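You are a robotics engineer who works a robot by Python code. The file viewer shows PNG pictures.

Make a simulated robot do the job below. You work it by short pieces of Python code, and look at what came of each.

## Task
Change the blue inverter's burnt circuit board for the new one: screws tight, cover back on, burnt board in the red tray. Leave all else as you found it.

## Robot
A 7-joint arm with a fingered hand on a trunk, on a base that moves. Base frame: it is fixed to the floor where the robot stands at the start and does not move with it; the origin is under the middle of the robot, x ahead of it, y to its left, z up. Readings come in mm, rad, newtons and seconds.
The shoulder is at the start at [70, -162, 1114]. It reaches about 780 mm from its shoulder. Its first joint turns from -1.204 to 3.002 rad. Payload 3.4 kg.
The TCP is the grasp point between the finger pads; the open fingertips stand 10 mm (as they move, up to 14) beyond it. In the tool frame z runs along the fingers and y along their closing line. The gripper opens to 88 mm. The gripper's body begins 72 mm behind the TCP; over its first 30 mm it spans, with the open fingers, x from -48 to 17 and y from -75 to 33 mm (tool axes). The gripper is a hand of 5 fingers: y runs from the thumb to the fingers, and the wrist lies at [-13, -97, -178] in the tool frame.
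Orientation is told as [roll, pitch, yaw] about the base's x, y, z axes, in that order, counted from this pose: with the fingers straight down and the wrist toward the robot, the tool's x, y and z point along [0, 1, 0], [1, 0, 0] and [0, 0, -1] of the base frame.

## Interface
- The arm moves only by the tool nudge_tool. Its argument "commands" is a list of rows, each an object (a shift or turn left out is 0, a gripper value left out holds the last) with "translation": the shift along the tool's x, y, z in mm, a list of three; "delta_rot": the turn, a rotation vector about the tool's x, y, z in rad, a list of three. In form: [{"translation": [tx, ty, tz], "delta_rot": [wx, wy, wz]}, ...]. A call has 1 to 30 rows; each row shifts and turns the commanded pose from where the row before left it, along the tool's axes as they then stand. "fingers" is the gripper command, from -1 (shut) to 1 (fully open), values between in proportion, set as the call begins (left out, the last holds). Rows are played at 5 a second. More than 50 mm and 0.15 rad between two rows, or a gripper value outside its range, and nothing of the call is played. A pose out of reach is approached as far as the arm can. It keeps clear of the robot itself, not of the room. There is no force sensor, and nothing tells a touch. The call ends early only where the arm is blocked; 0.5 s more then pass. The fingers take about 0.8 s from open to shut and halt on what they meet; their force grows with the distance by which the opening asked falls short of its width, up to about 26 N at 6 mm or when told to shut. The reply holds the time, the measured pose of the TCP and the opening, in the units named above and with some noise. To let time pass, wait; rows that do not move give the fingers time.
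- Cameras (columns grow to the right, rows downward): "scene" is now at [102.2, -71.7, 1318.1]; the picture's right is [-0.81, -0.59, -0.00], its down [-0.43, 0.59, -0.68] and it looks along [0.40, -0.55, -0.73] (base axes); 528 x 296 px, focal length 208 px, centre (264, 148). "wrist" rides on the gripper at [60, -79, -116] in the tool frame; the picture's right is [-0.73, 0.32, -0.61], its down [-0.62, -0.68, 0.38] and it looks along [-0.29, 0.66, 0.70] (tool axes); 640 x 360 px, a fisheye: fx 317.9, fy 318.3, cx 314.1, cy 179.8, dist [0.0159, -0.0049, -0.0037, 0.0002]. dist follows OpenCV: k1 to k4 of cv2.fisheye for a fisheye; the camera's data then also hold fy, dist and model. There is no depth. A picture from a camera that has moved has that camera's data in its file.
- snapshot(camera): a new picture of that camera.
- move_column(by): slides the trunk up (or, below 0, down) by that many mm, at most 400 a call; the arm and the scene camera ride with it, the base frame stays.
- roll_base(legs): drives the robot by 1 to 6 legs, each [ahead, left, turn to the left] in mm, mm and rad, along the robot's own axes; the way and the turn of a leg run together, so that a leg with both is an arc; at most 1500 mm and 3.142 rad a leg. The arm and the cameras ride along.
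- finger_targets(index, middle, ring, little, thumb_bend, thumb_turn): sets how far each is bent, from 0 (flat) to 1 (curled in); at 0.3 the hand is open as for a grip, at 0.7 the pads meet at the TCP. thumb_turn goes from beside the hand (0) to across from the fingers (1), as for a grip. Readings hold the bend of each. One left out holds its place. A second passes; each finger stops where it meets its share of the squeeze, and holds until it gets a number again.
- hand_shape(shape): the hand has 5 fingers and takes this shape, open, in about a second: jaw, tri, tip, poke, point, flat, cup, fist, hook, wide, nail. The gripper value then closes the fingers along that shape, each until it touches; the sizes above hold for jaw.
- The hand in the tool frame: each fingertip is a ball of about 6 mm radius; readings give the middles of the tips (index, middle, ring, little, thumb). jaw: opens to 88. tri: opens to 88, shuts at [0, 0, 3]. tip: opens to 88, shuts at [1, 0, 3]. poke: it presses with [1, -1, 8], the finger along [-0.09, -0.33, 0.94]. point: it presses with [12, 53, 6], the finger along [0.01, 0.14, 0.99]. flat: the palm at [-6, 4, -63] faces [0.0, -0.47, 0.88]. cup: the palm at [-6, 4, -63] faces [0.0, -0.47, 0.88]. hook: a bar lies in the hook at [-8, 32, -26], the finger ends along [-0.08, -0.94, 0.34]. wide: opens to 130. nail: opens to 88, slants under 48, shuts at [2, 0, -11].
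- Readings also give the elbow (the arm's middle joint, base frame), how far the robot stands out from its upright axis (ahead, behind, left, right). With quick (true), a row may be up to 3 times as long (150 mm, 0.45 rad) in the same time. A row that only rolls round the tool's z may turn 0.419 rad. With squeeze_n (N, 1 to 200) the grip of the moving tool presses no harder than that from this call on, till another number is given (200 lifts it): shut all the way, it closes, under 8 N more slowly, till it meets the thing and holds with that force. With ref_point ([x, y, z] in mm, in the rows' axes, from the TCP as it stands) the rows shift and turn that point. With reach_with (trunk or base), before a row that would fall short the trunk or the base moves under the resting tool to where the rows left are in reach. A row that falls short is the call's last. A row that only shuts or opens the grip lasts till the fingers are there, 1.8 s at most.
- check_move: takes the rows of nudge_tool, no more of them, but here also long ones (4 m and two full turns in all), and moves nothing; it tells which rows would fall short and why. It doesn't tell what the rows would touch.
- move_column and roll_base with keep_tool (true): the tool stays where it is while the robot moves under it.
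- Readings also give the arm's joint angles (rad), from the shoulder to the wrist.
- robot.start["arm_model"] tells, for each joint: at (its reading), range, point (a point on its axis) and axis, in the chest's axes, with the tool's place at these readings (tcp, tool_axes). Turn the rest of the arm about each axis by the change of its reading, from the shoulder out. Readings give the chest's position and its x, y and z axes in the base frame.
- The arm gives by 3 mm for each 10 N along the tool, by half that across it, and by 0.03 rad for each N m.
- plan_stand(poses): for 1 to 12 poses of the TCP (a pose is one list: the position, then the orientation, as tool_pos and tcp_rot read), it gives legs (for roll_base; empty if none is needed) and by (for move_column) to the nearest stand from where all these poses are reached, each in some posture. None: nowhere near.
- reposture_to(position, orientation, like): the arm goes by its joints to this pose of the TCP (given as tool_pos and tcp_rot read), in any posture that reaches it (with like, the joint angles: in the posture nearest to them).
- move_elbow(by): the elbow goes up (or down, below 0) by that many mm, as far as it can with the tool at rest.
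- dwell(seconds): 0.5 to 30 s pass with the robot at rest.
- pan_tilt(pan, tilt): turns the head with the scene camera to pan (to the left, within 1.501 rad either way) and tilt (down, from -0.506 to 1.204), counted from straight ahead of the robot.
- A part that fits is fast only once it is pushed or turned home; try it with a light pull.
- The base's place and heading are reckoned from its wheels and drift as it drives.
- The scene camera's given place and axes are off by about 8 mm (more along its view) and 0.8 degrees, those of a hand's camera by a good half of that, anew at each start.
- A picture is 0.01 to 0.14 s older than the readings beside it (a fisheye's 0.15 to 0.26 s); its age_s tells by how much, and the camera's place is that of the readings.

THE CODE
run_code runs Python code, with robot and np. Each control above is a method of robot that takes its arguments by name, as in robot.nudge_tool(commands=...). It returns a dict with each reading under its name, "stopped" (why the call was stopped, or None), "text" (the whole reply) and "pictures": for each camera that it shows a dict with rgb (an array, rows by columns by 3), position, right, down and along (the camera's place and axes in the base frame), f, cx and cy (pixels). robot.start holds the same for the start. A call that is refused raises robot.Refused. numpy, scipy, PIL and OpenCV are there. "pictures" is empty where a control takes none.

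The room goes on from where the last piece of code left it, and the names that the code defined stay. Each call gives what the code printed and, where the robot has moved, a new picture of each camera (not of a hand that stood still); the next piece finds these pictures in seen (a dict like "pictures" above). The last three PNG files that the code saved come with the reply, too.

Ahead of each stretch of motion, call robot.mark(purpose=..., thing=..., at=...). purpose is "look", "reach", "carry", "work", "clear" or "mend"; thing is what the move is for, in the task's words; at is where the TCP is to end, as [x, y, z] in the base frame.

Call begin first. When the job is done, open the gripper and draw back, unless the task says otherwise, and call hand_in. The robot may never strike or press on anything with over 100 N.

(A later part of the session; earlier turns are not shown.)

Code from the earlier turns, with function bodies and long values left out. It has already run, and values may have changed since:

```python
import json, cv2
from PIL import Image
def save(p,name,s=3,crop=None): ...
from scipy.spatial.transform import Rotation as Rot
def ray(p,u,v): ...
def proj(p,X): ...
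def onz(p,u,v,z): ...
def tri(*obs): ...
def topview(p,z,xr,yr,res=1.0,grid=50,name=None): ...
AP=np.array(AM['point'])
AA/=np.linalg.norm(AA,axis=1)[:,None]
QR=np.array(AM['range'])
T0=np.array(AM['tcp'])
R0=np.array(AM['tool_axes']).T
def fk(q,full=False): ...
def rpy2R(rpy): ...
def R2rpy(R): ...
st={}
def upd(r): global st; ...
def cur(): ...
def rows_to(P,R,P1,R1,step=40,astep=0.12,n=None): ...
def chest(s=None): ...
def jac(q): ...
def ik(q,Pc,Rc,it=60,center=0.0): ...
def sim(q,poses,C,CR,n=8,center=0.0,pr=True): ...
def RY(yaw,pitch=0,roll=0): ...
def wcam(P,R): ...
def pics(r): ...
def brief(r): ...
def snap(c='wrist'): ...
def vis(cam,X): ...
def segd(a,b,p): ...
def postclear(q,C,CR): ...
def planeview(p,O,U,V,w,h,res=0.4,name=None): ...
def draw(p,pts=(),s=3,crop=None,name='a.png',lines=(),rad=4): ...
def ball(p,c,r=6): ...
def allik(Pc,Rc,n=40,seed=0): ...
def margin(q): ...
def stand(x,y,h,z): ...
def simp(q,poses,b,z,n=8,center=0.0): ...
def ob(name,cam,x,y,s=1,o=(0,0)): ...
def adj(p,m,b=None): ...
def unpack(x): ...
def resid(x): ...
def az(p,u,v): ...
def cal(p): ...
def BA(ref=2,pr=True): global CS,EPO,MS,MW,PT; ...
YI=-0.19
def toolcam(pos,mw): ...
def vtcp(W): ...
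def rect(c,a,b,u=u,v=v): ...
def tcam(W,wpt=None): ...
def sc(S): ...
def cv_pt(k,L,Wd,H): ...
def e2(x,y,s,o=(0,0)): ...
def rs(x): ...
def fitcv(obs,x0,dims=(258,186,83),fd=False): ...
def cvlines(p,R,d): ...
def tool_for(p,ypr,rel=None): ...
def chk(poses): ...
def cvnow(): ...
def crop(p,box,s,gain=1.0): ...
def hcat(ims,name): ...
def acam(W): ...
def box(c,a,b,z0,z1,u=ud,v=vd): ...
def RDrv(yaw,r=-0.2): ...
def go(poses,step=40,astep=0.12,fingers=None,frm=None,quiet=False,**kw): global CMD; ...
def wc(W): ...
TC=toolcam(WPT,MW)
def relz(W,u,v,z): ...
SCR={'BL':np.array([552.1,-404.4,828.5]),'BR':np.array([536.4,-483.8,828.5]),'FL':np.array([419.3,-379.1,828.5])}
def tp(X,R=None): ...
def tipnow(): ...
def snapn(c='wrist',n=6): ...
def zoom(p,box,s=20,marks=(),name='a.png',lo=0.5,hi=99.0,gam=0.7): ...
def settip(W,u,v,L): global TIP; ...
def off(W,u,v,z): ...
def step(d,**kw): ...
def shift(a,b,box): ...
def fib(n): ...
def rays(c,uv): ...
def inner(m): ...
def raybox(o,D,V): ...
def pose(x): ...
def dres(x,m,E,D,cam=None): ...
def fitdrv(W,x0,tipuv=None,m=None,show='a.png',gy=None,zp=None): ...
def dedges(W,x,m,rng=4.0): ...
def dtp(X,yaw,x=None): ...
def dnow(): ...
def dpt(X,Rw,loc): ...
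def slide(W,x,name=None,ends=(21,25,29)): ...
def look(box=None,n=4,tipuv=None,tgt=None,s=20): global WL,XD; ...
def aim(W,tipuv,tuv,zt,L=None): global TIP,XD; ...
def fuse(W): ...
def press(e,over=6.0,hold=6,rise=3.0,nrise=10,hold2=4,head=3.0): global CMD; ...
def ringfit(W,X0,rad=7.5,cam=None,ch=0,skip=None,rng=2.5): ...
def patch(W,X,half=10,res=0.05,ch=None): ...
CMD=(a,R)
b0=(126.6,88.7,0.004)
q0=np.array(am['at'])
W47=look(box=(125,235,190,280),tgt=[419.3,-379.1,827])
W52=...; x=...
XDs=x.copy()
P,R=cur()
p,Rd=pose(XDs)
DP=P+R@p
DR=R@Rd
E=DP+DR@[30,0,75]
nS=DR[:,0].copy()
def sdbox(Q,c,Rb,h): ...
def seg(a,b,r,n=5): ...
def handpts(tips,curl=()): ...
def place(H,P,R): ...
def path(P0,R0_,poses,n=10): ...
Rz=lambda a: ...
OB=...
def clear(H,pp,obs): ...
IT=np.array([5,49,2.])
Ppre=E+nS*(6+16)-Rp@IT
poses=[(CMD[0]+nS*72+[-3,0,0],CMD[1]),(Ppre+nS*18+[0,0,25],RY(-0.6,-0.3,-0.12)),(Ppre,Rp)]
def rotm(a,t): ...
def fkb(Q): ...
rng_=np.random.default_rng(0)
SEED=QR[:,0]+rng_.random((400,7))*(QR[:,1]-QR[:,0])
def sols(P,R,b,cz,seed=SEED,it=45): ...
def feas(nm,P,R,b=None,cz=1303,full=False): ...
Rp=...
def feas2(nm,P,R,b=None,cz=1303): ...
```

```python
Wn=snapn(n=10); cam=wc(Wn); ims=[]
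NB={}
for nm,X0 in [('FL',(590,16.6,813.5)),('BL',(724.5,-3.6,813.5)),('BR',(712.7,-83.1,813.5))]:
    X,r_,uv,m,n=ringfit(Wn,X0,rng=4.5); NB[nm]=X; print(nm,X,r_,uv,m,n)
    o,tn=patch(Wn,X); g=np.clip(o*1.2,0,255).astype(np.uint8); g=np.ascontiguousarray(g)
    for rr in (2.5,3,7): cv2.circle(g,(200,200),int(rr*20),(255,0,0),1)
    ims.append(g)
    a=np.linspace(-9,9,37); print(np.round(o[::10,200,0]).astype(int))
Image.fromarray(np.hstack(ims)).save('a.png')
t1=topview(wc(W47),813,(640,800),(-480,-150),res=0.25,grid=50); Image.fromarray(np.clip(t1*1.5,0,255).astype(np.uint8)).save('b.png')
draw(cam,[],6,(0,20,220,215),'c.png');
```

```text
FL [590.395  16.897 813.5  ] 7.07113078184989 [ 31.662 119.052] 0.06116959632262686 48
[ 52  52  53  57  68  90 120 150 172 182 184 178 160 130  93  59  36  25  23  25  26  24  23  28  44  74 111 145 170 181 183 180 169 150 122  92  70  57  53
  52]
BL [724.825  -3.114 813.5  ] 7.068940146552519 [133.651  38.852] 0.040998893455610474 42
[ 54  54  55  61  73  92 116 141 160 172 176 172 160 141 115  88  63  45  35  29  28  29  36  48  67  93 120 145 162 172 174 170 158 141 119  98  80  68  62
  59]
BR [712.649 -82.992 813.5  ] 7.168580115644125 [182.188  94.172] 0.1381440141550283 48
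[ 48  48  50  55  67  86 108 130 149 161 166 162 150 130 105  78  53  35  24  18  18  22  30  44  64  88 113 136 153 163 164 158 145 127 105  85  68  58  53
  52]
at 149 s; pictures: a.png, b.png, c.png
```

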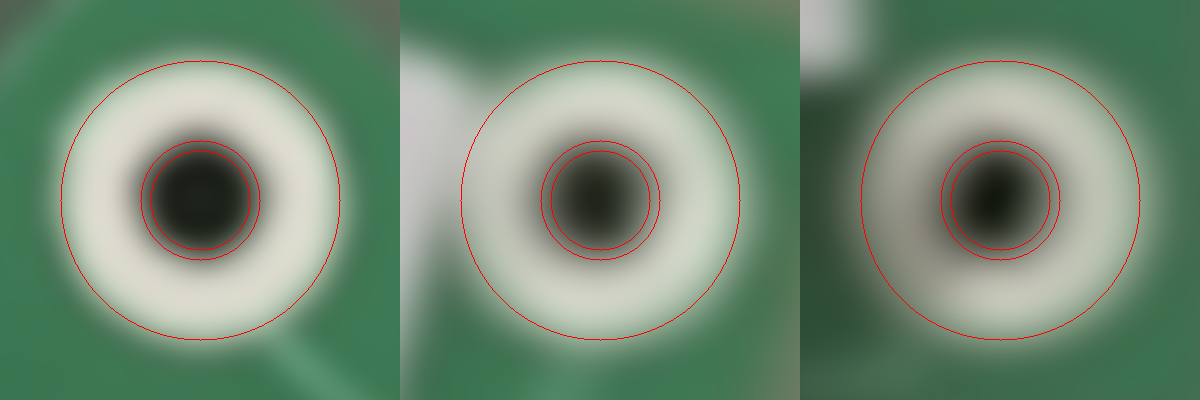

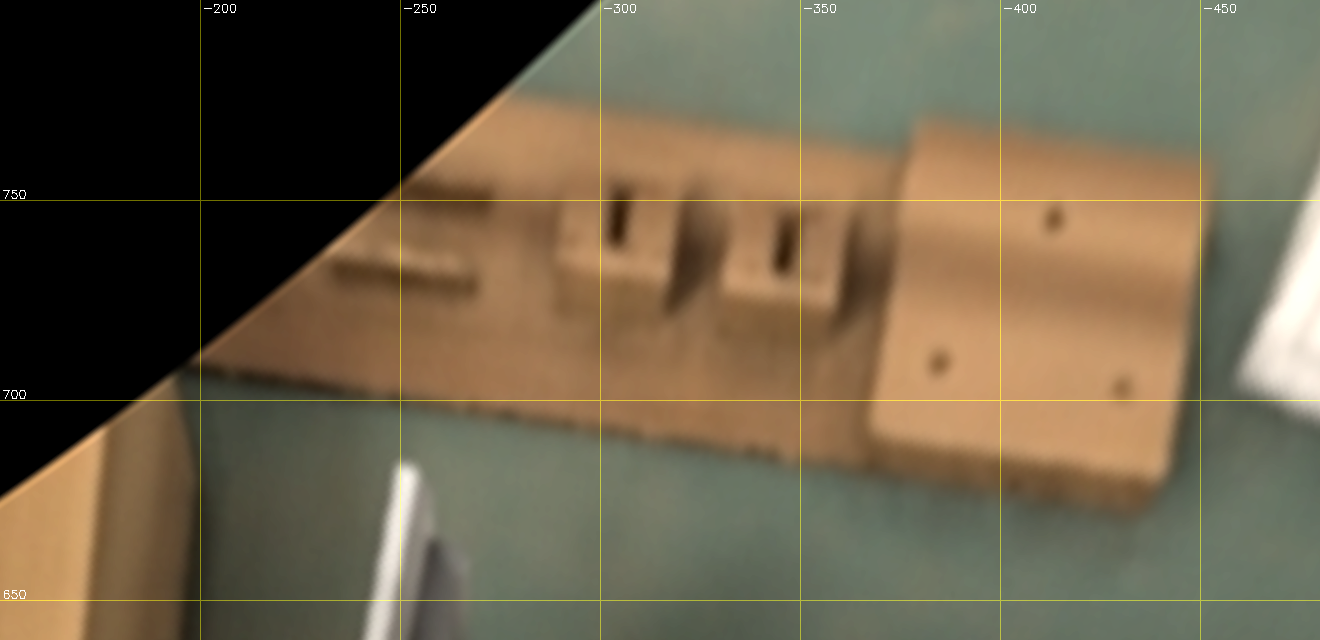

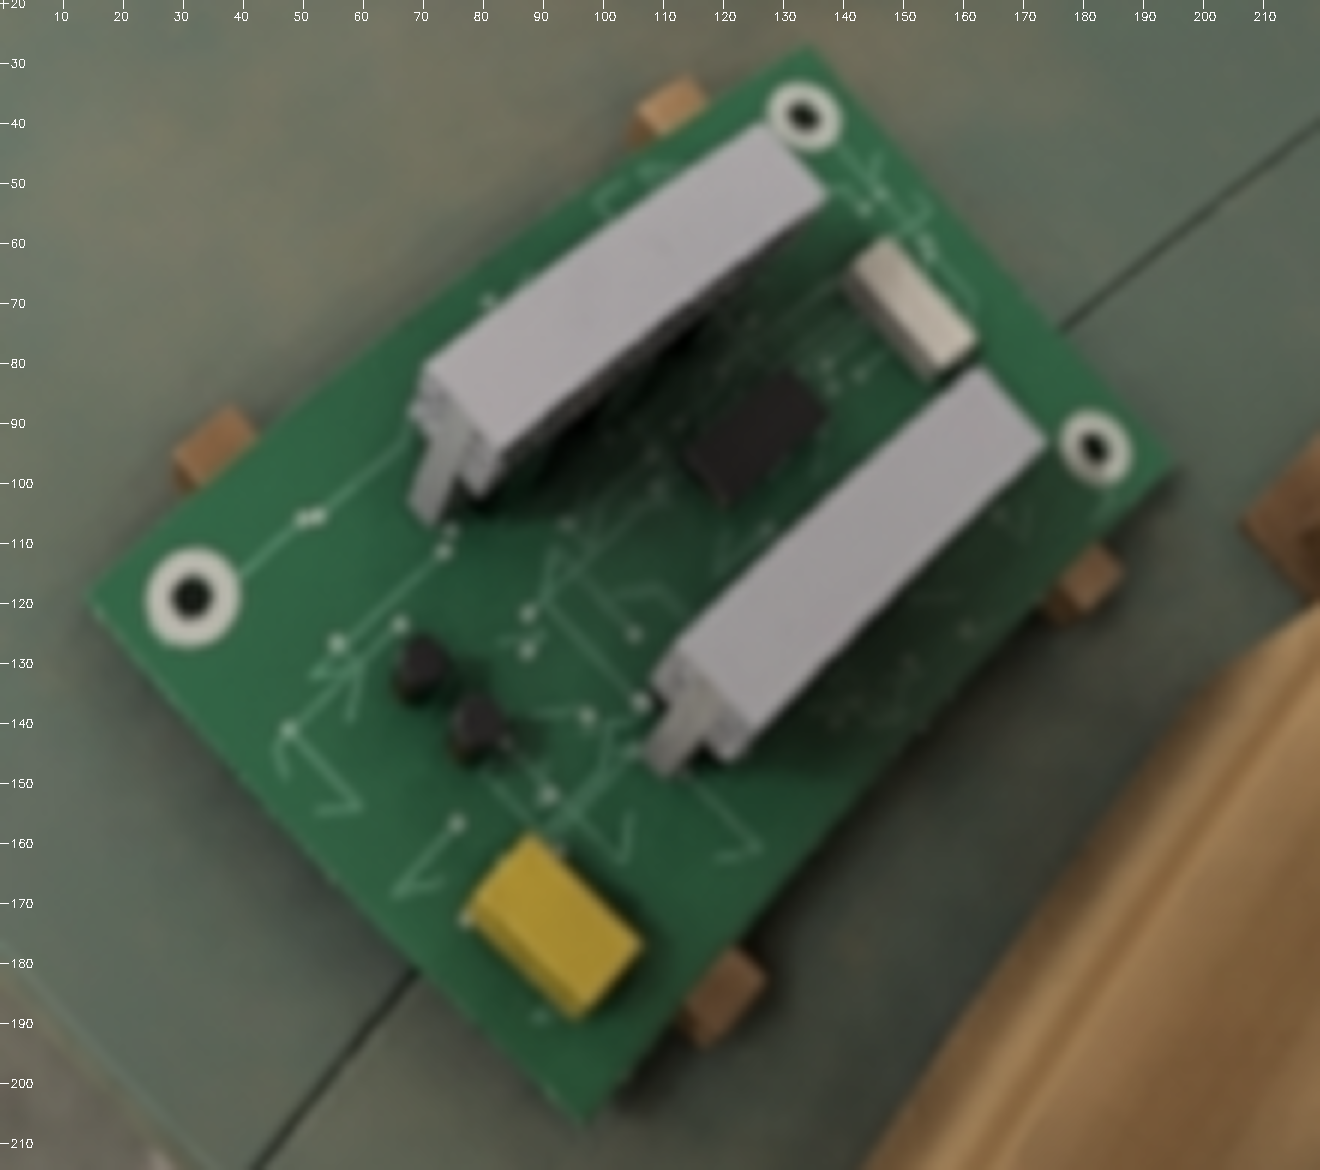

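```python
def bright(W,g=0.7,k=1.0):
    W=dict(W); W['rgb']=(np.clip((W['rgb']/255.*k),0,1)**g*255).astype(np.uint8); return W
for k,box_,nm in [('W47',(120,130,340,345),'a.png'),('W28',(120,200,340,360),'b.png'),('W41',(60,160,280,350),'c.png')]:
    draw(bright(wc(globals()[k])),[SCR['BR'],SCR['BL']],6,box_,nm,[[(559,-517,903),(369,-482,903)]])
```

```text
at 149 s; pictures: a.png, b.png, c.png
```

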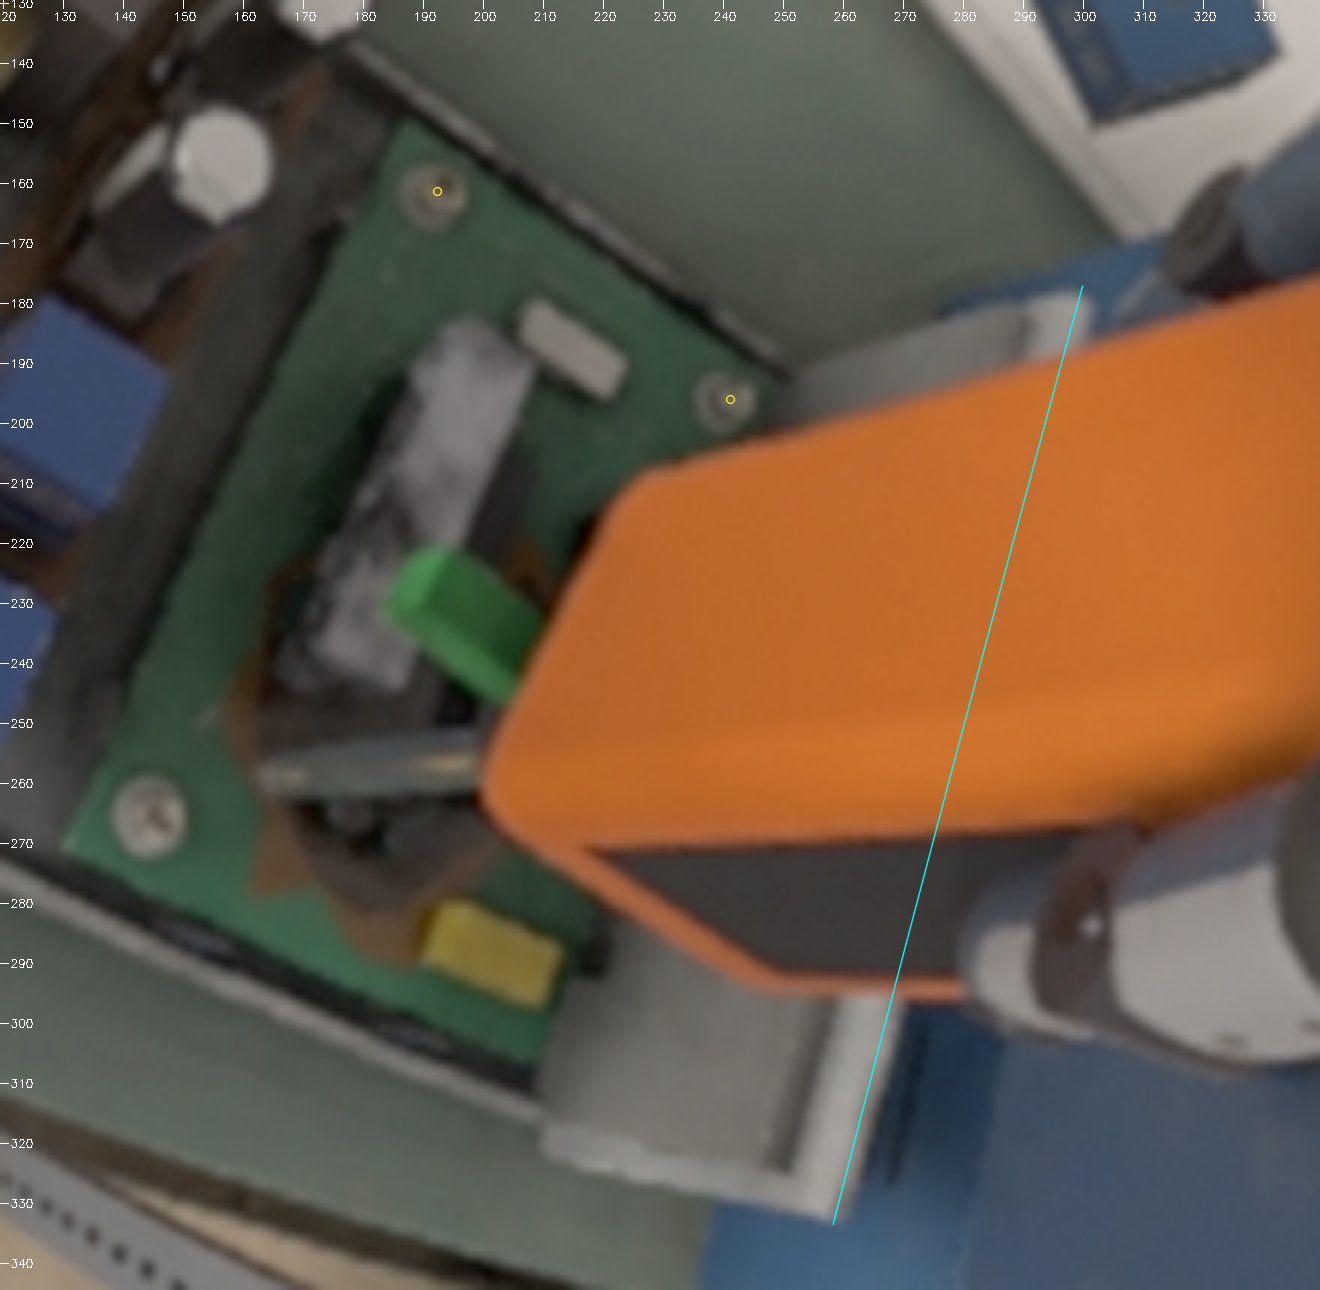

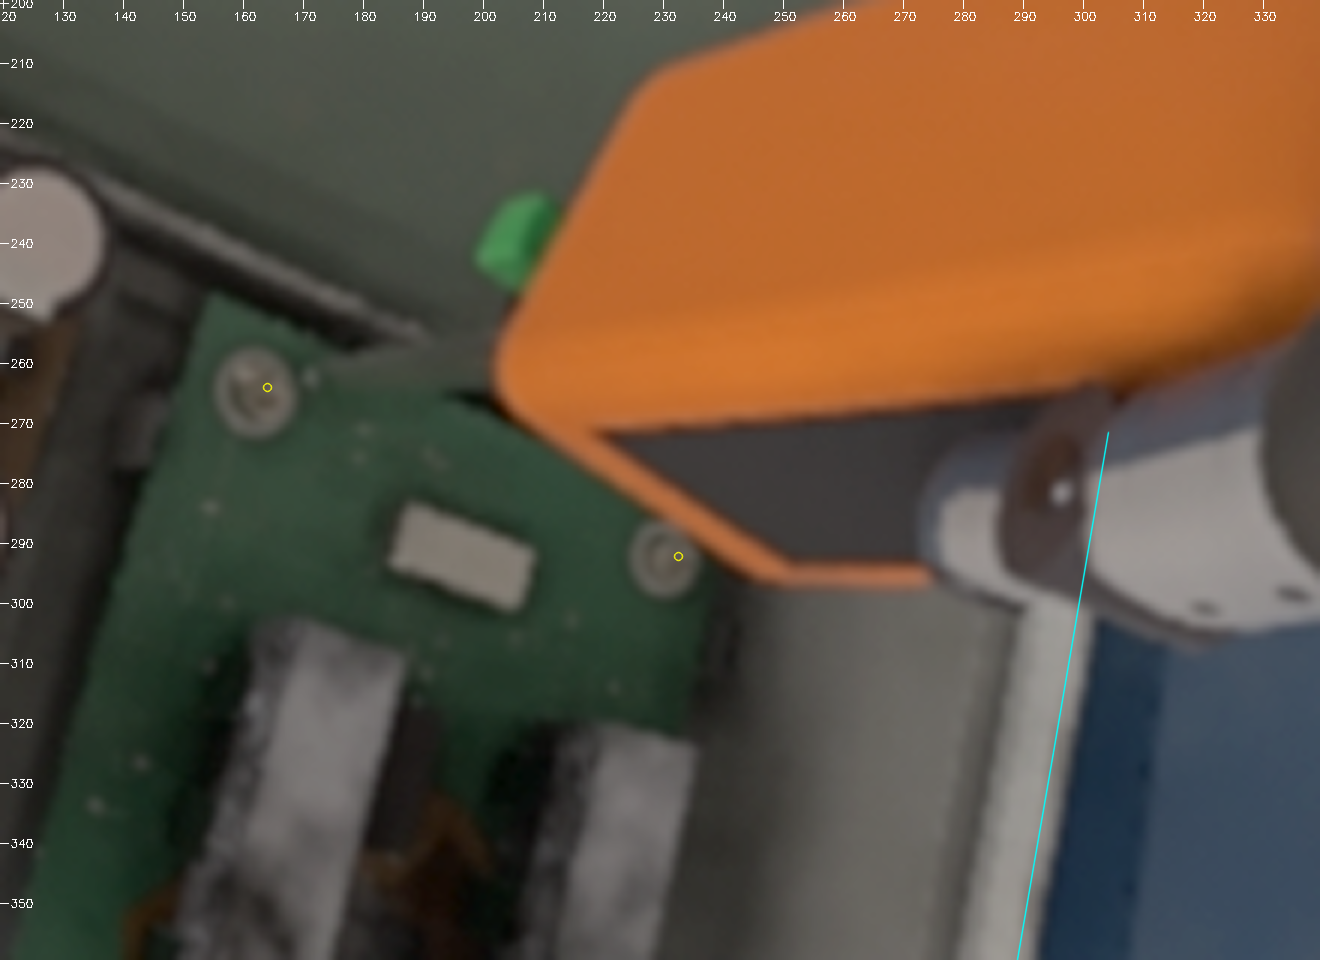

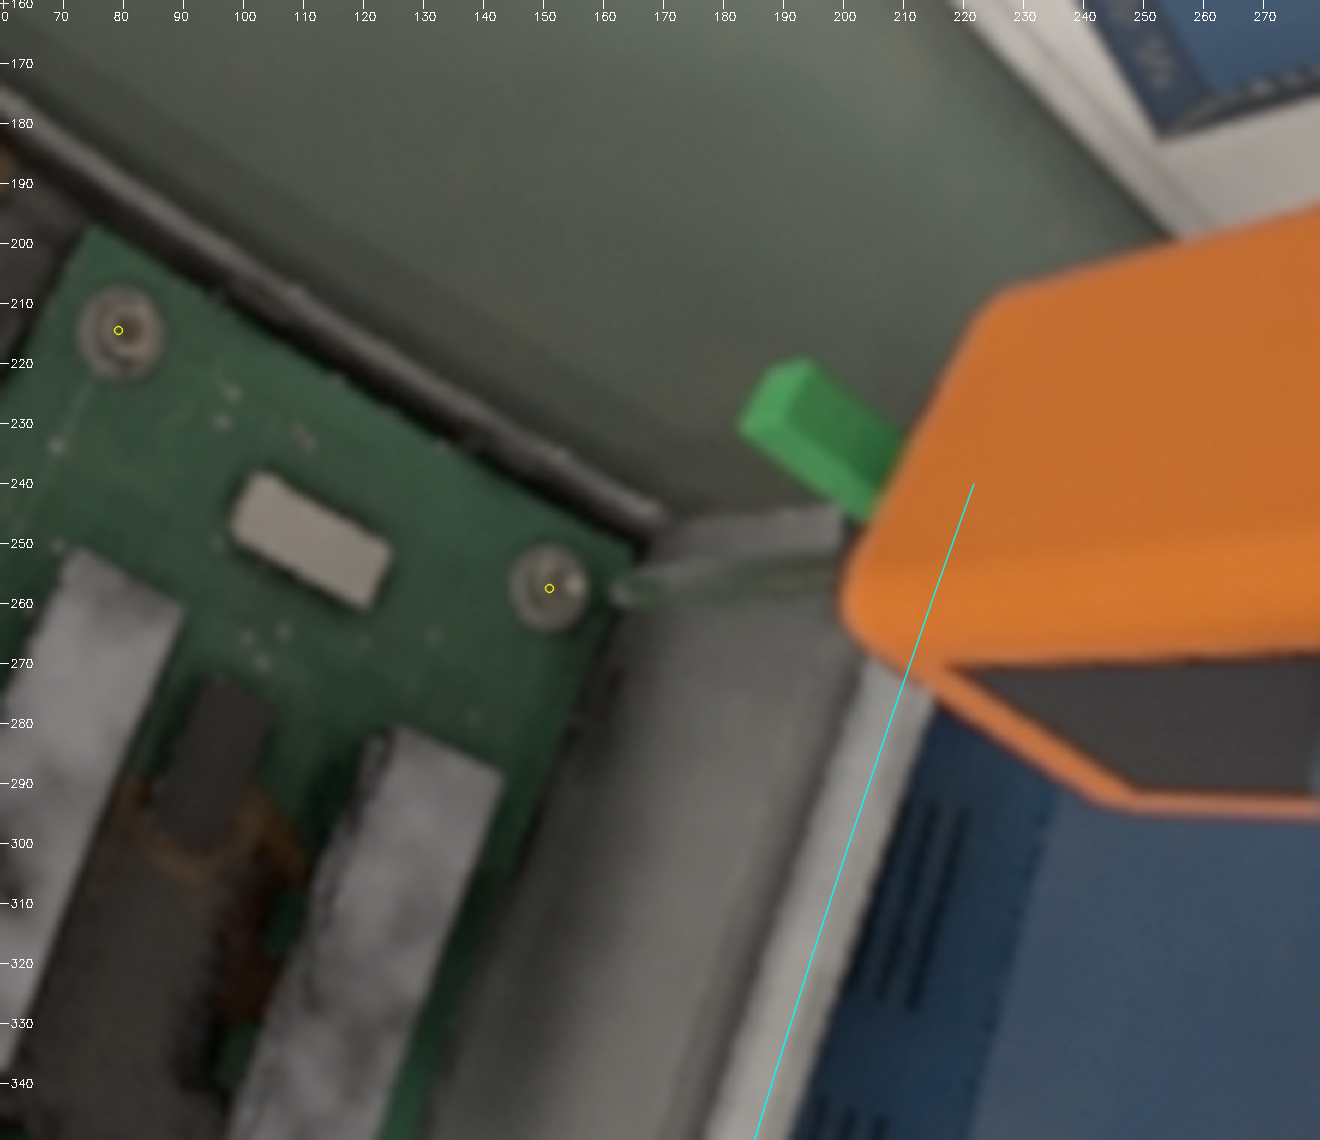

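```python
OBR=np.array([536.4,-483.8,827.]); RI=Rz(YI)
def loc(X): return (np.array(X,float)-OBR)@RI
def wor(x): return OBR+RI@np.array(x,float)
def regcam(k):
    W=globals()[k]; cam=dict(wc(W)); d=[]
    for tg in ('BL','BR'):
        X=ringfit(W,SCR[tg]-[0,0,3],rng=4.5)[0]; d.append(SCR[tg]-[0,0,3]-X)
    cam['position']=cam['position']+np.mean(d,0); return cam
CK={k:regcam(k) for k in ('W47','W28','W41')}
def xsec(obs,ax=1):
    A=[];b=[]
    for k,u,v in obs:
        o,d=ray(CK[k],u,v); o=loc(o); d=d@RI; n=np.array([d[2],-d[ax]]); n/=np.linalg.norm(n); A.append(n); b.append(n@o[[ax,2]])
    A=np.array(A); s=np.linalg.lstsq(A,b,rcond=None)[0]; return s.round(1),(A@s-b).round(1)
print('top inner',xsec([('W28',281,350),('W28',289,302),('W41',179.5,340),('W41',203,272),('W47',258.5,298),('W47',252,322),('W47',290,186)]))
print('top outer',xsec([('W28',292.5,350),('W28',301,302),('W41',194.5,340),('W41',215,277),('W47',270,298),('W47',261,330),('W47',300,186)]))
print('chamfer low',xsec([('W28',276.5,350),('W28',285,302),('W41',173.5,340),('W41',197,272),('W47',254,298),('W47',247.5,322),('W47',286,188)]))
for z in (-10,-5,0,10,30,50,66,70,76):
    print(z,'far edge',[loc(onz(CK[k],u,v,827+z)).round(1)[:2].tolist() for k,u,v in [('W41',171,246),('W41',198,243.5),('W47',252,191),('W47',285,181),('W47',298,178)]])
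for nm,pts in [('R sink far',[('W28',221,319.5),('W41',125,281),]),('R sink far r',[('W28',235.5,324),('W41',143,288.5)]),('L sink far r',[('W28',187,309),('W41',90,260.5),('W47',209,190)]),('L sink far l',[('W28',168,302.5),('W41',71,251),('W47',197,182)]),('conn',[('W28',205,301.5),('W41',120,261),('W47',220,196.5)])]:
    A=np.zeros((3,3));b=np.zeros(3)
    for k,u,v in pts:
        o,d=ray(CK[k],u,v); M=np.eye(3)-np.outer(d,d); A+=M; b+=M@o
    print(nm,loc(np.linalg.solve(A,b)).round(1))
for k,u,v in [('W41',166,252),('W41',75,197),('W41',156,280),('W47',130,270),('W47',208,307)]: print('board edge',loc(onz(CK[k],u,v,826.7)).round(1))
print('back wall',xsec([('W28',160,239),('W41',120,215.5),('W41',160,240),('W47',220,169),('W47',200,155)],0))
for k in SCR: print(k,loc(SCR[k]).round(1))
```

```text
top inner (array([-26.5,  65.4]), array([-0.9,  0.1, -0.1, -0.2,  0.2,  0.1,  0.8]))
top outer (array([-36.2,  71.4]), array([-0. , -0. , -0.1,  0.1, -0.3,  0.3,  0.1]))
chamfer low (array([-21.3,  65.2]), array([-0.9, -0.3, -0.2, -0.2,  0.5,  0.3,  0.6]))
-10 far edge [[23.0, -18.7], [40.5, -47.0], [24.5, -20.6], [74.5, -70.9], [95.9, -94.4]]
-5 far edge [[21.8, -16.9], [39.0, -44.7], [21.4, -17.7], [70.7, -67.2], [91.8, -90.4]]
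0 far edge [[20.6, -15.1], [37.6, -42.5], [18.4, -14.8], [67.0, -63.5], [87.7, -86.4]]
10 far edge [[18.2, -11.4], [34.6, -37.9], [12.3, -8.9], [59.4, -56.2], [79.6, -78.4]]
30 far edge [[13.4, -4.2], [28.7, -28.9], [0.1, 2.8], [44.4, -41.6], [63.3, -62.5]]
50 far edge [[8.6, 3.1], [22.8, -19.8], [-12.0, 14.5], [29.3, -27.0], [47.0, -46.5]]
66 far edge [[4.7, 8.9], [18.0, -12.6], [-21.7, 23.8], [17.3, -15.4], [34.0, -33.7]]
70 far edge [[3.7, 10.4], [16.8, -10.8], [-24.2, 26.2], [14.3, -12.4], [30.7, -30.5]]
76 far edge [[2.3, 12.6], [15.1, -8.1], [-27.8, 29.7], [9.8, -8.1], [25.8, -25.8]]
R sink far [-34.4  25.3  38.2]
R sink far r [-33.7   7.1  35. ]
L sink far r [-33.7  58.3  33.8]
L sink far l [-34.4  76.   34.2]
conn [-18.2  28.5   4.5]
board edge [ 12.6 -12.7  -0.3]
board edge [12.2 92.9 -0.3]
board edge [-17.8 -13.9  -0.3]
board edge [-146.8   93.9   -0.3]
board edge [-148.1   -8.6   -0.3]
back wall (array([ 24.4, -12.5]), array([ 1.5, -0.4, -0.9,  0.3, -0.4]))
BL [ 0.4 80.9  3. ]
BR [0. 0. 3.]
FL [-134.8   80.7    3. ]
at 149 s; pictures: none, as the robot has not moved
```

```python
def best(P,R,cz,b=None,near=None,w=0.25):
    Q,W_,m=sols(P,R,b or b0,cz); k=(Q[:,5]<0)&(Q[:,2]<0.6)&(Q[:,4]>-1.6)&(Q[:,6]>-0.5) if near is None else np.ones(len(Q),bool)
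    if not k.any(): return None,None,None
    sc_=np.minimum(m,0.6)-(0 if near is None else w*np.linalg.norm(Q-near,axis=1)); i=np.where(k)[0][sc_[k].argmax()]; return Q[i],W_[i],m[i]
RK={'A':np.array([709.5,-385.3,813]),'B':np.array([702.8,-430.7,813]),'C':np.array([745.7,-413.9,813])}
for cz in (1050,1120,1200):
    for nm,P_,R_ in [('A',RK['A']+[0,0,10],RY(-0.3)),('A',RK['A']+[0,0,10],RY(-0.6)),('B',RK['B']+[0,0,10],RY(-0.6)),('C',RK['C']+[0,0,10],RY(-0.6)),('C',RK['C']+[0,0,10],RY(-0.6,0,-0.5)),('A',RK['A']+[0,0,10],RY(0,0,-0.5)),('FL',(419,-379,835),RY(-0.3)),('BL',(552,-404,835),RY(-0.5)),('BR',(536,-484,835),RY(0.05,0,-0.5))]:
        q_,W_,m=best(P_,R_,cz)
        print(cz,nm,np.round(R2rpy(R_),2),None if q_ is None else (m.round(2),q_.round(1),W_[3].round(),round(postclear(q_,*stand(*b0,cz)))))
```

```text
1050 A [ 0.   0.  -0.3] (np.float64(0.62), array([ 1.6,  1.1, -1.7,  1.1,  1.4, -0.8,  0.4]), array([ 356., -337., 1043.]), 197)
1050 A [ 0.   0.  -0.6] (np.float64(0.56), array([ 1.7,  1.1, -2. ,  1.2,  1.2, -0.8,  0.9]), array([ 367., -330., 1063.]), 209)
1050 B [ 0.   0.  -0.6] (np.float64(0.61), array([ 1.7,  1.1, -1.9,  1. ,  1.4, -0.8,  0.7]), array([ 364., -332., 1054.]), 205)
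1050 C [ 0.   0.  -0.6] (np.float64(0.62), array([ 1.6,  0.9, -1.9,  0.7,  1.5, -0.8,  0.6]), array([ 411., -296., 1047.]), 260)
1050 C [-0.5 -0.  -0.6] (np.float64(0.4), array([ 1.6,  0.7, -2.1,  0.6,  1.2, -1. ,  0.6]), array([ 458., -238., 1040.]), 333)
1050 A [-0.5  0.   0. ] (np.float64(0.59), array([ 1.6,  1.1, -1.9,  1.3,  0.9, -0.8,  0.4]), array([ 360., -335., 1053.]), 201)
1050 FL [ 0.   0.  -0.3] (np.float64(0.34), array([ 0.5,  2.2, -1.2,  2.2,  0.9, -0.3,  1.1]), array([ 132., -340., 1192.]), 159)
1050 BL [ 0.   0.  -0.5] (np.float64(0.71), array([ 0.1,  1.8, -0.5,  1.8,  1.1, -0.7,  1. ]), array([ 218., -375., 1112.]), 144)
1050 BR [-0.5   0.    0.05] (np.float64(0.67), array([ 1.7,  1.7, -1.8,  1.7,  1. , -0.7,  0. ]), array([ 179., -381., 1041.]), 122)
1120 A [ 0.   0.  -0.3] (np.float64(0.6), array([ 1. ,  1. , -1.1,  1. ,  1.2, -0.8,  0.3]), array([ 358., -325., 1043.]), 209)
1120 A [ 0.   0.  -0.6] (np.float64(0.66), array([ 1.4,  1. , -1.8,  1.1,  1.1, -0.8,  1. ]), array([ 375., -323., 1088.]), 219)
1120 B [ 0.   0.  -0.6] (np.float64(0.6), array([ 1.2,  1. , -1.3,  0.9,  1.1, -0.8,  0.6]), array([ 367., -322., 1056.]), 215)
1120 C [ 0.   0.  -0.6] (np.float64(0.54), array([ 1.4,  0.8, -1.9,  0.6,  1.6, -0.6,  0.5]), array([ 425., -276., 1077.]), 284)
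1120 C [-0.5 -0.  -0.6] None
1120 A [-0.5  0.   0. ] (np.float64(0.63), array([ 1.2,  1.1, -1.5,  1.2,  0.7, -0.8,  0.4]), array([ 362., -327., 1063.]), 209)
1120 FL [ 0.   0.  -0.3] (np.float64(0.41), array([ 0.4,  2. , -1.3,  2.1,  0.2, -0.3,  1.7]), array([ 160., -363., 1219.]), 154)
1120 BL [ 0.   0.  -0.5] (np.float64(0.67), array([ 1.2,  1.6, -1.6,  1.7,  0.9, -0.7,  1. ]), array([ 218., -381., 1112.]), 139)
1120 BR [-0.5   0.    0.05] (np.float64(0.9), array([ 1.1,  1.6, -1.6,  1.6,  0.8, -0.5,  0.4]), array([ 204., -381., 1117.]), 124)
1200 A [ 0.   0.  -0.3] (np.float64(0.74), array([ 1.2,  0.9, -1.7,  0.8,  1.5, -0.5,  0.3]), array([ 387., -301., 1117.]), 243)
1200 A [ 0.   0.  -0.6] (np.float64(0.76), array([ 1.1,  0.9, -1.5,  0.9,  1. , -0.6,  0.9]), array([ 386., -299., 1107.]), 245)
1200 B [ 0.   0.  -0.6] (np.float64(0.57), array([ 1.3,  0.9, -2. ,  0.6,  1.6, -0.4,  0.6]), array([ 405., -288., 1122.]), 263)
1200 C [ 0.   0.  -0.6] None
1200 C [-0.5 -0.  -0.6] None
1200 A [-0.5  0.   0. ] (np.float64(0.71), array([ 1.2,  0.9, -1.9,  1. ,  0.7, -0.5,  0.7]), array([ 390., -301., 1124.]), 244)
1200 FL [ 0.   0.  -0.3] (np.float64(0.56), array([-0.1,  1.8, -1. ,  2. , -0.5, -0.4,  2.4]), array([ 220., -376., 1254.]), 147)
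1200 BL [ 0.   0.  -0.5] (np.float64(0.84), array([ 0.8,  1.5, -1.4,  1.6,  0.7, -0.6,  1.2]), array([ 245., -375., 1162.]), 143)
1200 BR [-0.5   0.    0.05] (np.float64(0.75), array([-0.3,  1.1,  0.1,  1.5,  0.7, -0.7, -0.2]), array([ 189., -346., 1056.]), 142)
at 149 s; pictures: none, as the robot has not moved
```

```python
qn=np.array(st['joint angles']); C,CR=stand(*b0,1303)
P1,R1=np.array([556,-150,1018.]),RY(-0.18,0,-0.21); P2,R2=np.array([553,-275,1062.]),RY(-0.3,0,-0.1)
qa=simp(qn,[('p1',P1,R1),('p2',P2,R2)],b0,1303)
P3,R3=np.array([545,-398,1100.]),RY(-0.5)
qb,W_,m=best(P3,R3,1303); print(qb,m,W_[3])
qb2,W_,m=best(P3,R3,1303,near=qa+[0,0.4,0,0,3.1,-2.6,3.1]); print(qb2,m,W_[3])
Hh=handpts(st['fingertips'])
for t in np.linspace(0,1,11):
    q_=qa+(qb2-qa)*t; p,R=fk(q_); p=CR@p+C; R=CR@R; X=place(Hh,p,R); d=P3-P2; s_=np.clip((p-P2)@d/(d@d),0,1)
    print(round(t,1),p.round(),'dev',np.linalg.norm(p-P2-s_*d).round(),'zmin',(X[:,2]-Hh[:,3]).min().round(),'drv',(sdbox(X,*OB['drv'])-Hh[:,3]).min().round(),'ymin',X[:,1].min().round(),'xmax',X[:,0].max().round())
clear(Hh,path(*CMD,[(P1,R1),(P2,R2)]),OB); chk([(P1,R1),(P2,R2)])
S=sc(snap('scene')); Wp=wc(W47)
print([ (z,onz(S,303,68,z).round(), ) for z in (1000,1050,1100)])
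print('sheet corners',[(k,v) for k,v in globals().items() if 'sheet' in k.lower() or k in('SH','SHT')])
```

```text
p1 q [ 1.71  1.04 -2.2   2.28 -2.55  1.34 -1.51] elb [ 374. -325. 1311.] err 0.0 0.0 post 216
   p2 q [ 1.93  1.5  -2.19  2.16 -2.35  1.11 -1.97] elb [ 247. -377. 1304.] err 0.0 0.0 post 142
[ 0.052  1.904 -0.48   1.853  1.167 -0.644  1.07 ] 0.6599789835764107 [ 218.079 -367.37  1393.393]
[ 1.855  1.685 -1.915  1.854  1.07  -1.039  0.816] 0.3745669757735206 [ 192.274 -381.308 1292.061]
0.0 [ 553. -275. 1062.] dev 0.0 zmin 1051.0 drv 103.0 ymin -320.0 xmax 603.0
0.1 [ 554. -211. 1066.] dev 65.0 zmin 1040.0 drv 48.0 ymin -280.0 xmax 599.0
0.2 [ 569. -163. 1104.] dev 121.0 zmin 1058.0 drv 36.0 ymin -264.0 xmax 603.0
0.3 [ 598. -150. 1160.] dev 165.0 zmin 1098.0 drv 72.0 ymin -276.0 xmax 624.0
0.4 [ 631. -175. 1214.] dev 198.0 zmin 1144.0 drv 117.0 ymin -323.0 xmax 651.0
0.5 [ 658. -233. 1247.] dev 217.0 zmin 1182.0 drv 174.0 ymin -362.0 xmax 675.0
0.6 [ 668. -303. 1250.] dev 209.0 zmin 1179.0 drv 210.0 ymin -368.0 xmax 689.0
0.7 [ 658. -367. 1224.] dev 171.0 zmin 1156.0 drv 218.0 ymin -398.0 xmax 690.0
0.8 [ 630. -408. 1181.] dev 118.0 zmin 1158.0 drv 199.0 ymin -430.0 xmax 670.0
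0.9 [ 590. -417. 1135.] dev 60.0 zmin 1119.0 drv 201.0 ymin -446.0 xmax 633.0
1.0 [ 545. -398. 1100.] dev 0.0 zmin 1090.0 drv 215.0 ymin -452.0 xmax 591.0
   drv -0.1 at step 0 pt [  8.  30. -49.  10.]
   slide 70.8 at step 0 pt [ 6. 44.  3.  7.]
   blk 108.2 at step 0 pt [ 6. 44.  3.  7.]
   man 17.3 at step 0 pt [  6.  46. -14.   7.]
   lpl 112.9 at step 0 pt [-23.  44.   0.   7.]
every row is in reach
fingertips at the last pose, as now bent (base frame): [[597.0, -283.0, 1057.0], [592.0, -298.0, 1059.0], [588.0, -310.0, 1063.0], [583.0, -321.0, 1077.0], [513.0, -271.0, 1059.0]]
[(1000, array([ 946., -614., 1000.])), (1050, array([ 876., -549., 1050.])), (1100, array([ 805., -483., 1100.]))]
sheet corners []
at 149 s; pictures: scene, wrist
```

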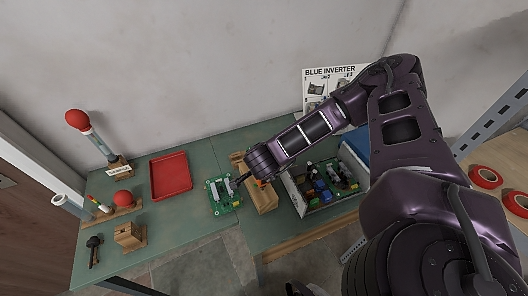

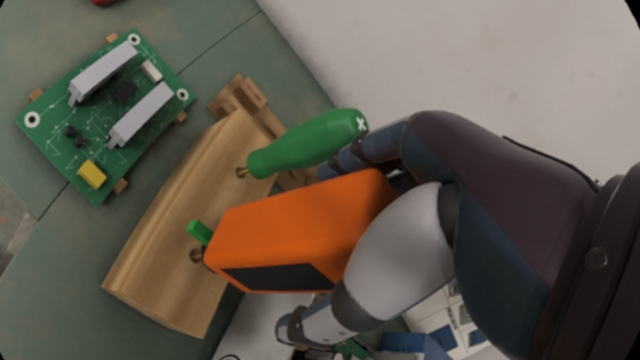

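```python
P1,R1=np.array([556,-148,1020.]),RY(-0.18,0,-0.21); P1b,R1b=np.array([555,-215,1046.]),RY(-0.2,0,-0.12); P2,R2=np.array([548,-345,1005.]),RY(-0.3,0,0)
qa=simp(qn,[('p1',P1,R1),('p1b',P1b,R1b),('p2',P2,R2)],b0,1303)
P3,R3=np.array([548,-400,985.]),RY(-0.45)
for near in (qa+[0,0.1,0,0,3.1,-1.6,3.1], np.array([0.9,1.5,-1.3,1.7,0.7,-0.6,1.2])):
  qb2,W_,m=best(P3,R3,1303,near=near); print(qb2,m,W_[3])
  for t in np.linspace(0,1,11):
    q_=qa+(qb2-qa)*t; p,R=fk(q_); p=CR@p+C; R=CR@R; X=place(Hh,p,R); d=P3-P2; s_=np.clip((p-P2)@d/(d@d),0,1)
    print(round(t,1),p.round(),'dev',np.linalg.norm(p-P2-s_*d).round(),'zmin',(X[:,2]-Hh[:,3]).min().round(),'drv',(sdbox(X,*OB['drv'])-Hh[:,3]).min().round(),'ymin',X[:,1].min().round(),'xmax',X[:,0].max().round(),round(postclear(q_,C,CR)))
clear(Hh,path(*CMD,[(P1,R1),(P1b,R1b),(P2,R2)]),OB); chk([(P1,R1),(P1b,R1b),(P2,R2)])
```

```text
p1 q [ 1.71  1.04 -2.2   2.29 -2.55  1.35 -1.51] elb [ 375. -325. 1312.] err 0.0 0.0 post 217
   p1b q [ 1.85  1.34 -2.21  2.25 -2.46  1.14 -1.79] elb [ 292. -366. 1313.] err 0.0 0.0 post 151
   p2 q [ 1.82  1.59 -2.26  1.89 -2.3   0.71 -2.14] elb [ 218. -381. 1290.] err 0.0 0.0 post 142
[ 1.461  1.562 -1.966  1.708  0.853 -0.623  1.064] 0.599713389133405 [ 225.448 -379.878 1289.588]
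0.0 [ 548. -345. 1005.] dev 0.0 zmin 995.0 drv 120.0 ymin -393.0 xmax 597.0 146
0.1 [ 558. -295. 1012.] dev 51.0 zmin 986.0 drv 104.0 ymin -367.0 xmax 598.0 145
0.2 [ 578. -265. 1037.] dev 91.0 zmin 992.0 drv 67.0 ymin -337.0 xmax 608.0 144
0.3 [ 604. -261. 1067.] dev 119.0 zmin 1010.0 drv 89.0 ymin -349.0 xmax 623.0 144
0.4 [ 627. -281. 1091.] dev 133.0 zmin 1029.0 drv 87.0 ymin -398.0 xmax 637.0 143
0.5 [ 641. -318. 1100.] dev 135.0 zmin 1039.0 drv 98.0 ymin -423.0 xmax 648.0 143
0.6 [ 641. -359. 1091.] dev 128.0 zmin 1047.0 drv 132.0 ymin -416.0 xmax 659.0 142
0.7 [ 628. -392. 1069.] dev 110.0 zmin 1043.0 drv 165.0 ymin -424.0 xmax 663.0 141
0.8 [ 604. -411. 1039.] dev 78.0 zmin 1027.0 drv 175.0 ymin -437.0 xmax 650.0 141
0.9 [ 576. -413. 1009.] dev 39.0 zmin 997.0 drv 148.0 ymin -438.0 xmax 620.0 140
1.0 [ 548. -400.  985.] dev 0.0 zmin 975.0 drv 142.0 ymin -452.0 xmax 595.0 139
[ 0.828  1.562 -1.327  1.708  0.854 -0.628  1.057] 0.7857744681527616 [ 224.68  -379.88  1288.184]
0.0 [ 548. -345. 1005.] dev 0.0 zmin 995.0 drv 120.0 ymin -393.0 xmax 597.0 146
0.1 [ 558. -296. 1012.] dev 51.0 zmin 986.0 drv 104.0 ymin -367.0 xmax 598.0 145
0.2 [ 579. -265. 1037.] dev 91.0 zmin 993.0 drv 68.0 ymin -337.0 xmax 609.0 144
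0.3 [ 605. -261. 1068.] dev 119.0 zmin 1011.0 drv 90.0 ymin -349.0 xmax 623.0 144
0.4 [ 628. -282. 1093.] dev 134.0 zmin 1031.0 drv 89.0 ymin -398.0 xmax 638.0 143
0.5 [ 642. -319. 1102.] dev 137.0 zmin 1041.0 drv 100.0 ymin -424.0 xmax 649.0 143
0.6 [ 642. -360. 1093.] dev 130.0 zmin 1048.0 drv 133.0 ymin -417.0 xmax 660.0 142
0.7 [ 628. -393. 1071.] dev 112.0 zmin 1045.0 drv 166.0 ymin -425.0 xmax 664.0 141
0.8 [ 605. -412. 1040.] dev 80.0 zmin 1028.0 drv 175.0 ymin -437.0 xmax 650.0 141
0.9 [ 577. -413. 1010.] dev 40.0 zmin 998.0 drv 148.0 ymin -439.0 xmax 620.0 140
1.0 [ 548. -400.  985.] dev 0.0 zmin 975.0 drv 142.0 ymin -452.0 xmax 595.0 139
   drv 0.0 at step 0 pt [  8.  30. -49.  10.]
   slide 71.0 at step 0 pt [ 6. 44.  3.  7.]
   blk 108.4 at step 0 pt [ 6. 44.  3.  7.]
   man 17.4 at step 0 pt [  6.  46. -14.   7.]
   lpl 113.2 at step 0 pt [-23.  44.   0.   7.]
every row is in reach
fingertips at the last pose, as now bent (base frame): [[592.0, -353.0, 1001.0], [587.0, -368.0, 1001.0], [583.0, -380.0, 1004.0], [578.0, -392.0, 1017.0], [509.0, -341.0, 1001.0]]
at 149 s; pictures: scene, wrist
```

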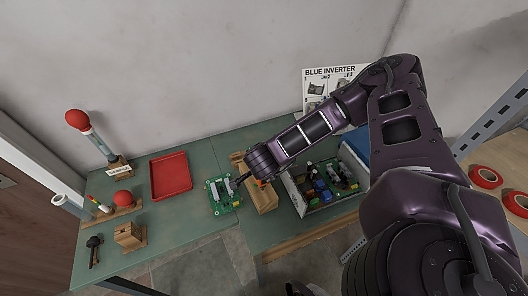

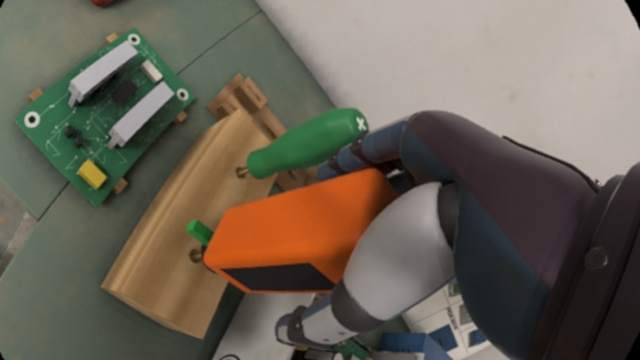

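```python
P2=np.array([545,-372,1008.]); P3,R3=np.array([546,-400,1025.]),RY(-0.45)
robot.mark(purpose="reach", thing="back-left screw of the burnt board", at=[552,-404,835])
r=go([(P1,R1,16),(P1b,R1b,30),(P2,R2,45)])
qa=np.array(st['joint angles']); qb2,W_,m=best(P3,R3,st['chest position'][2],near=qa+[-0.3,0.1,0.3,0,3.1,-1.5,3.1]); print(qb2,m,W_[3])
C,CR=stand(*b0,st['chest position'][2]); mn=1e9
for t in np.linspace(0,1,21):
    q_=qa+(qb2-qa)*t; p,R=fk(q_); X=place(Hh,CR@p+C,CR@R); mn=min(mn,(sdbox(X,*OB['drv'])-Hh[:,3]).min())
print('clearance to driver',mn)
if mn>60:
    r=upd(robot.reposture_to(position=P3.tolist(),orientation=list(map(float,R2rpy(R3))),like=qb2.tolist())); CMD=(P3,R3); brief(r); print(r['text'][:300])
    r=upd(robot.hand_shape(shape='tip')); print(r['fingertips'],r['bend'],r['width'],r['time_s'])
```

```text
stop None t 152.4 pos [546.8, -374.0, 1010.9] rot [0.006, 0.003, -0.299] w 68.5 q [1.768, 1.618, -2.171, 1.815, -2.187, 0.668, -2.299] elb [206.7, -381.5, 1291.4]
[ 1.5    1.623 -1.868  1.771  0.956 -0.735  0.935] 0.6786795506099107 [ 208.278 -381.19  1296.843]
clearance to driver 96.8540254659182
stop None t 156.3 pos [545.0, -399.7, 1025.5] rot [-0.001, 0.0, -0.448] w 68.5 q [1.41, 1.621, -1.778, 1.787, 0.942, -0.744, 0.953] elb [207.6, -385.0, 1298.2]
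time_s: 156.3
tool_pos: [545.0, -399.7, 1025.5]
tcp_rot: [-0.001, 0.0, -0.448]
width: 68.5
shape: fingers
bend: [0.36, 0.36, 0.36, 0.38, 0.41, 1.0]
fingertips: [[5.9, 43.8, 3.0], [-9.9, 43.7, 3.4], [-23.3, 43.9, 0.1], [-35.7, 41.7, -13.1], [-6.5, -39.2, 1.7]]
joint angles: [1.41, 1.621, -1.778, 1.78
[[0.9, 48.6, 2.2], [-6.9, -3.5, -38.7], [-22.1, -5.5, -43.4], [-29.8, -8.5, -47.2], [-0.3, -50.3, 1.8]] [0.3, 0.92, 0.93, 0.93, 0.33, 0.97] 87.9 157.2
at 157 s; pictures: scene, wrist
```

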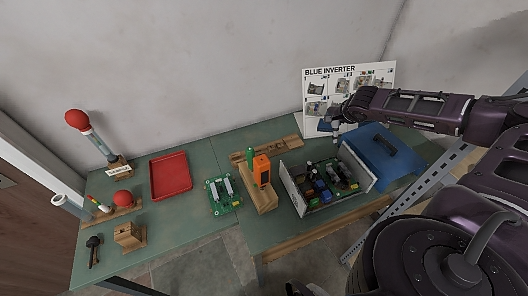

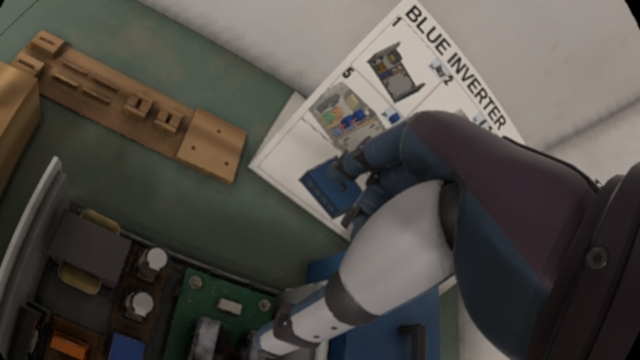

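```python
W53=snapn(n=4)
r=upd(robot.move_column(by=-125)); brief(r); print(r['chest position']); CMD=(CMD[0]+[0,0,-125],CMD[1])
r=go([(np.array([551.5,-403.5,874]),RY(-0.45),9)],fingers=-0.55,squeeze_n=6); print(r['fingertips'],r['bend'],r['width'],r['chest position'])
W54=snapn(n=6)
q=dict(TC); q['rgb']=bright(W54)['rgb']
L=[[(0,y,z) for z in (-100,10)] for y in (-60,-40,-20,0,20,40)]+[[(0,y,z) for y in (-60,40)] for z in (-80,-60,-40,-20,0)]
draw(q,r['fingertips'],5,(220,100,520,330),'a.png',L);
```

```text
stop None t 159.2 pos [546.6, -399.6, 900.2] rot [0.001, 0.0, -0.448] w 87.9 q [1.414, 1.618, -1.787, 1.782, 0.941, -0.737, 0.955] elb [209.3, -383.1, 1170.7]
[125.7, 85.9, 1182.4]
stop None t 160.4 pos [551.6, -403.4, 874.3] rot [0.001, 0.001, -0.448] w 23.1 q [1.363, 1.567, -1.824, 1.714, 0.892, -0.656, 1.018] elb [225.9, -381.6, 1169.2]
[[-1.2, 16.8, 3.8], [-6.9, -3.5, -38.7], [-20.9, -4.9, -46.1], [-31.2, -6.0, -52.8], [-0.1, -17.0, 3.8]] [0.59, 0.93, 0.95, 0.96, 0.6, 1.0] 23.1 [125.7, 85.8, 1182.4]
at 160 s; pictures: scene, wrist, a.png
```

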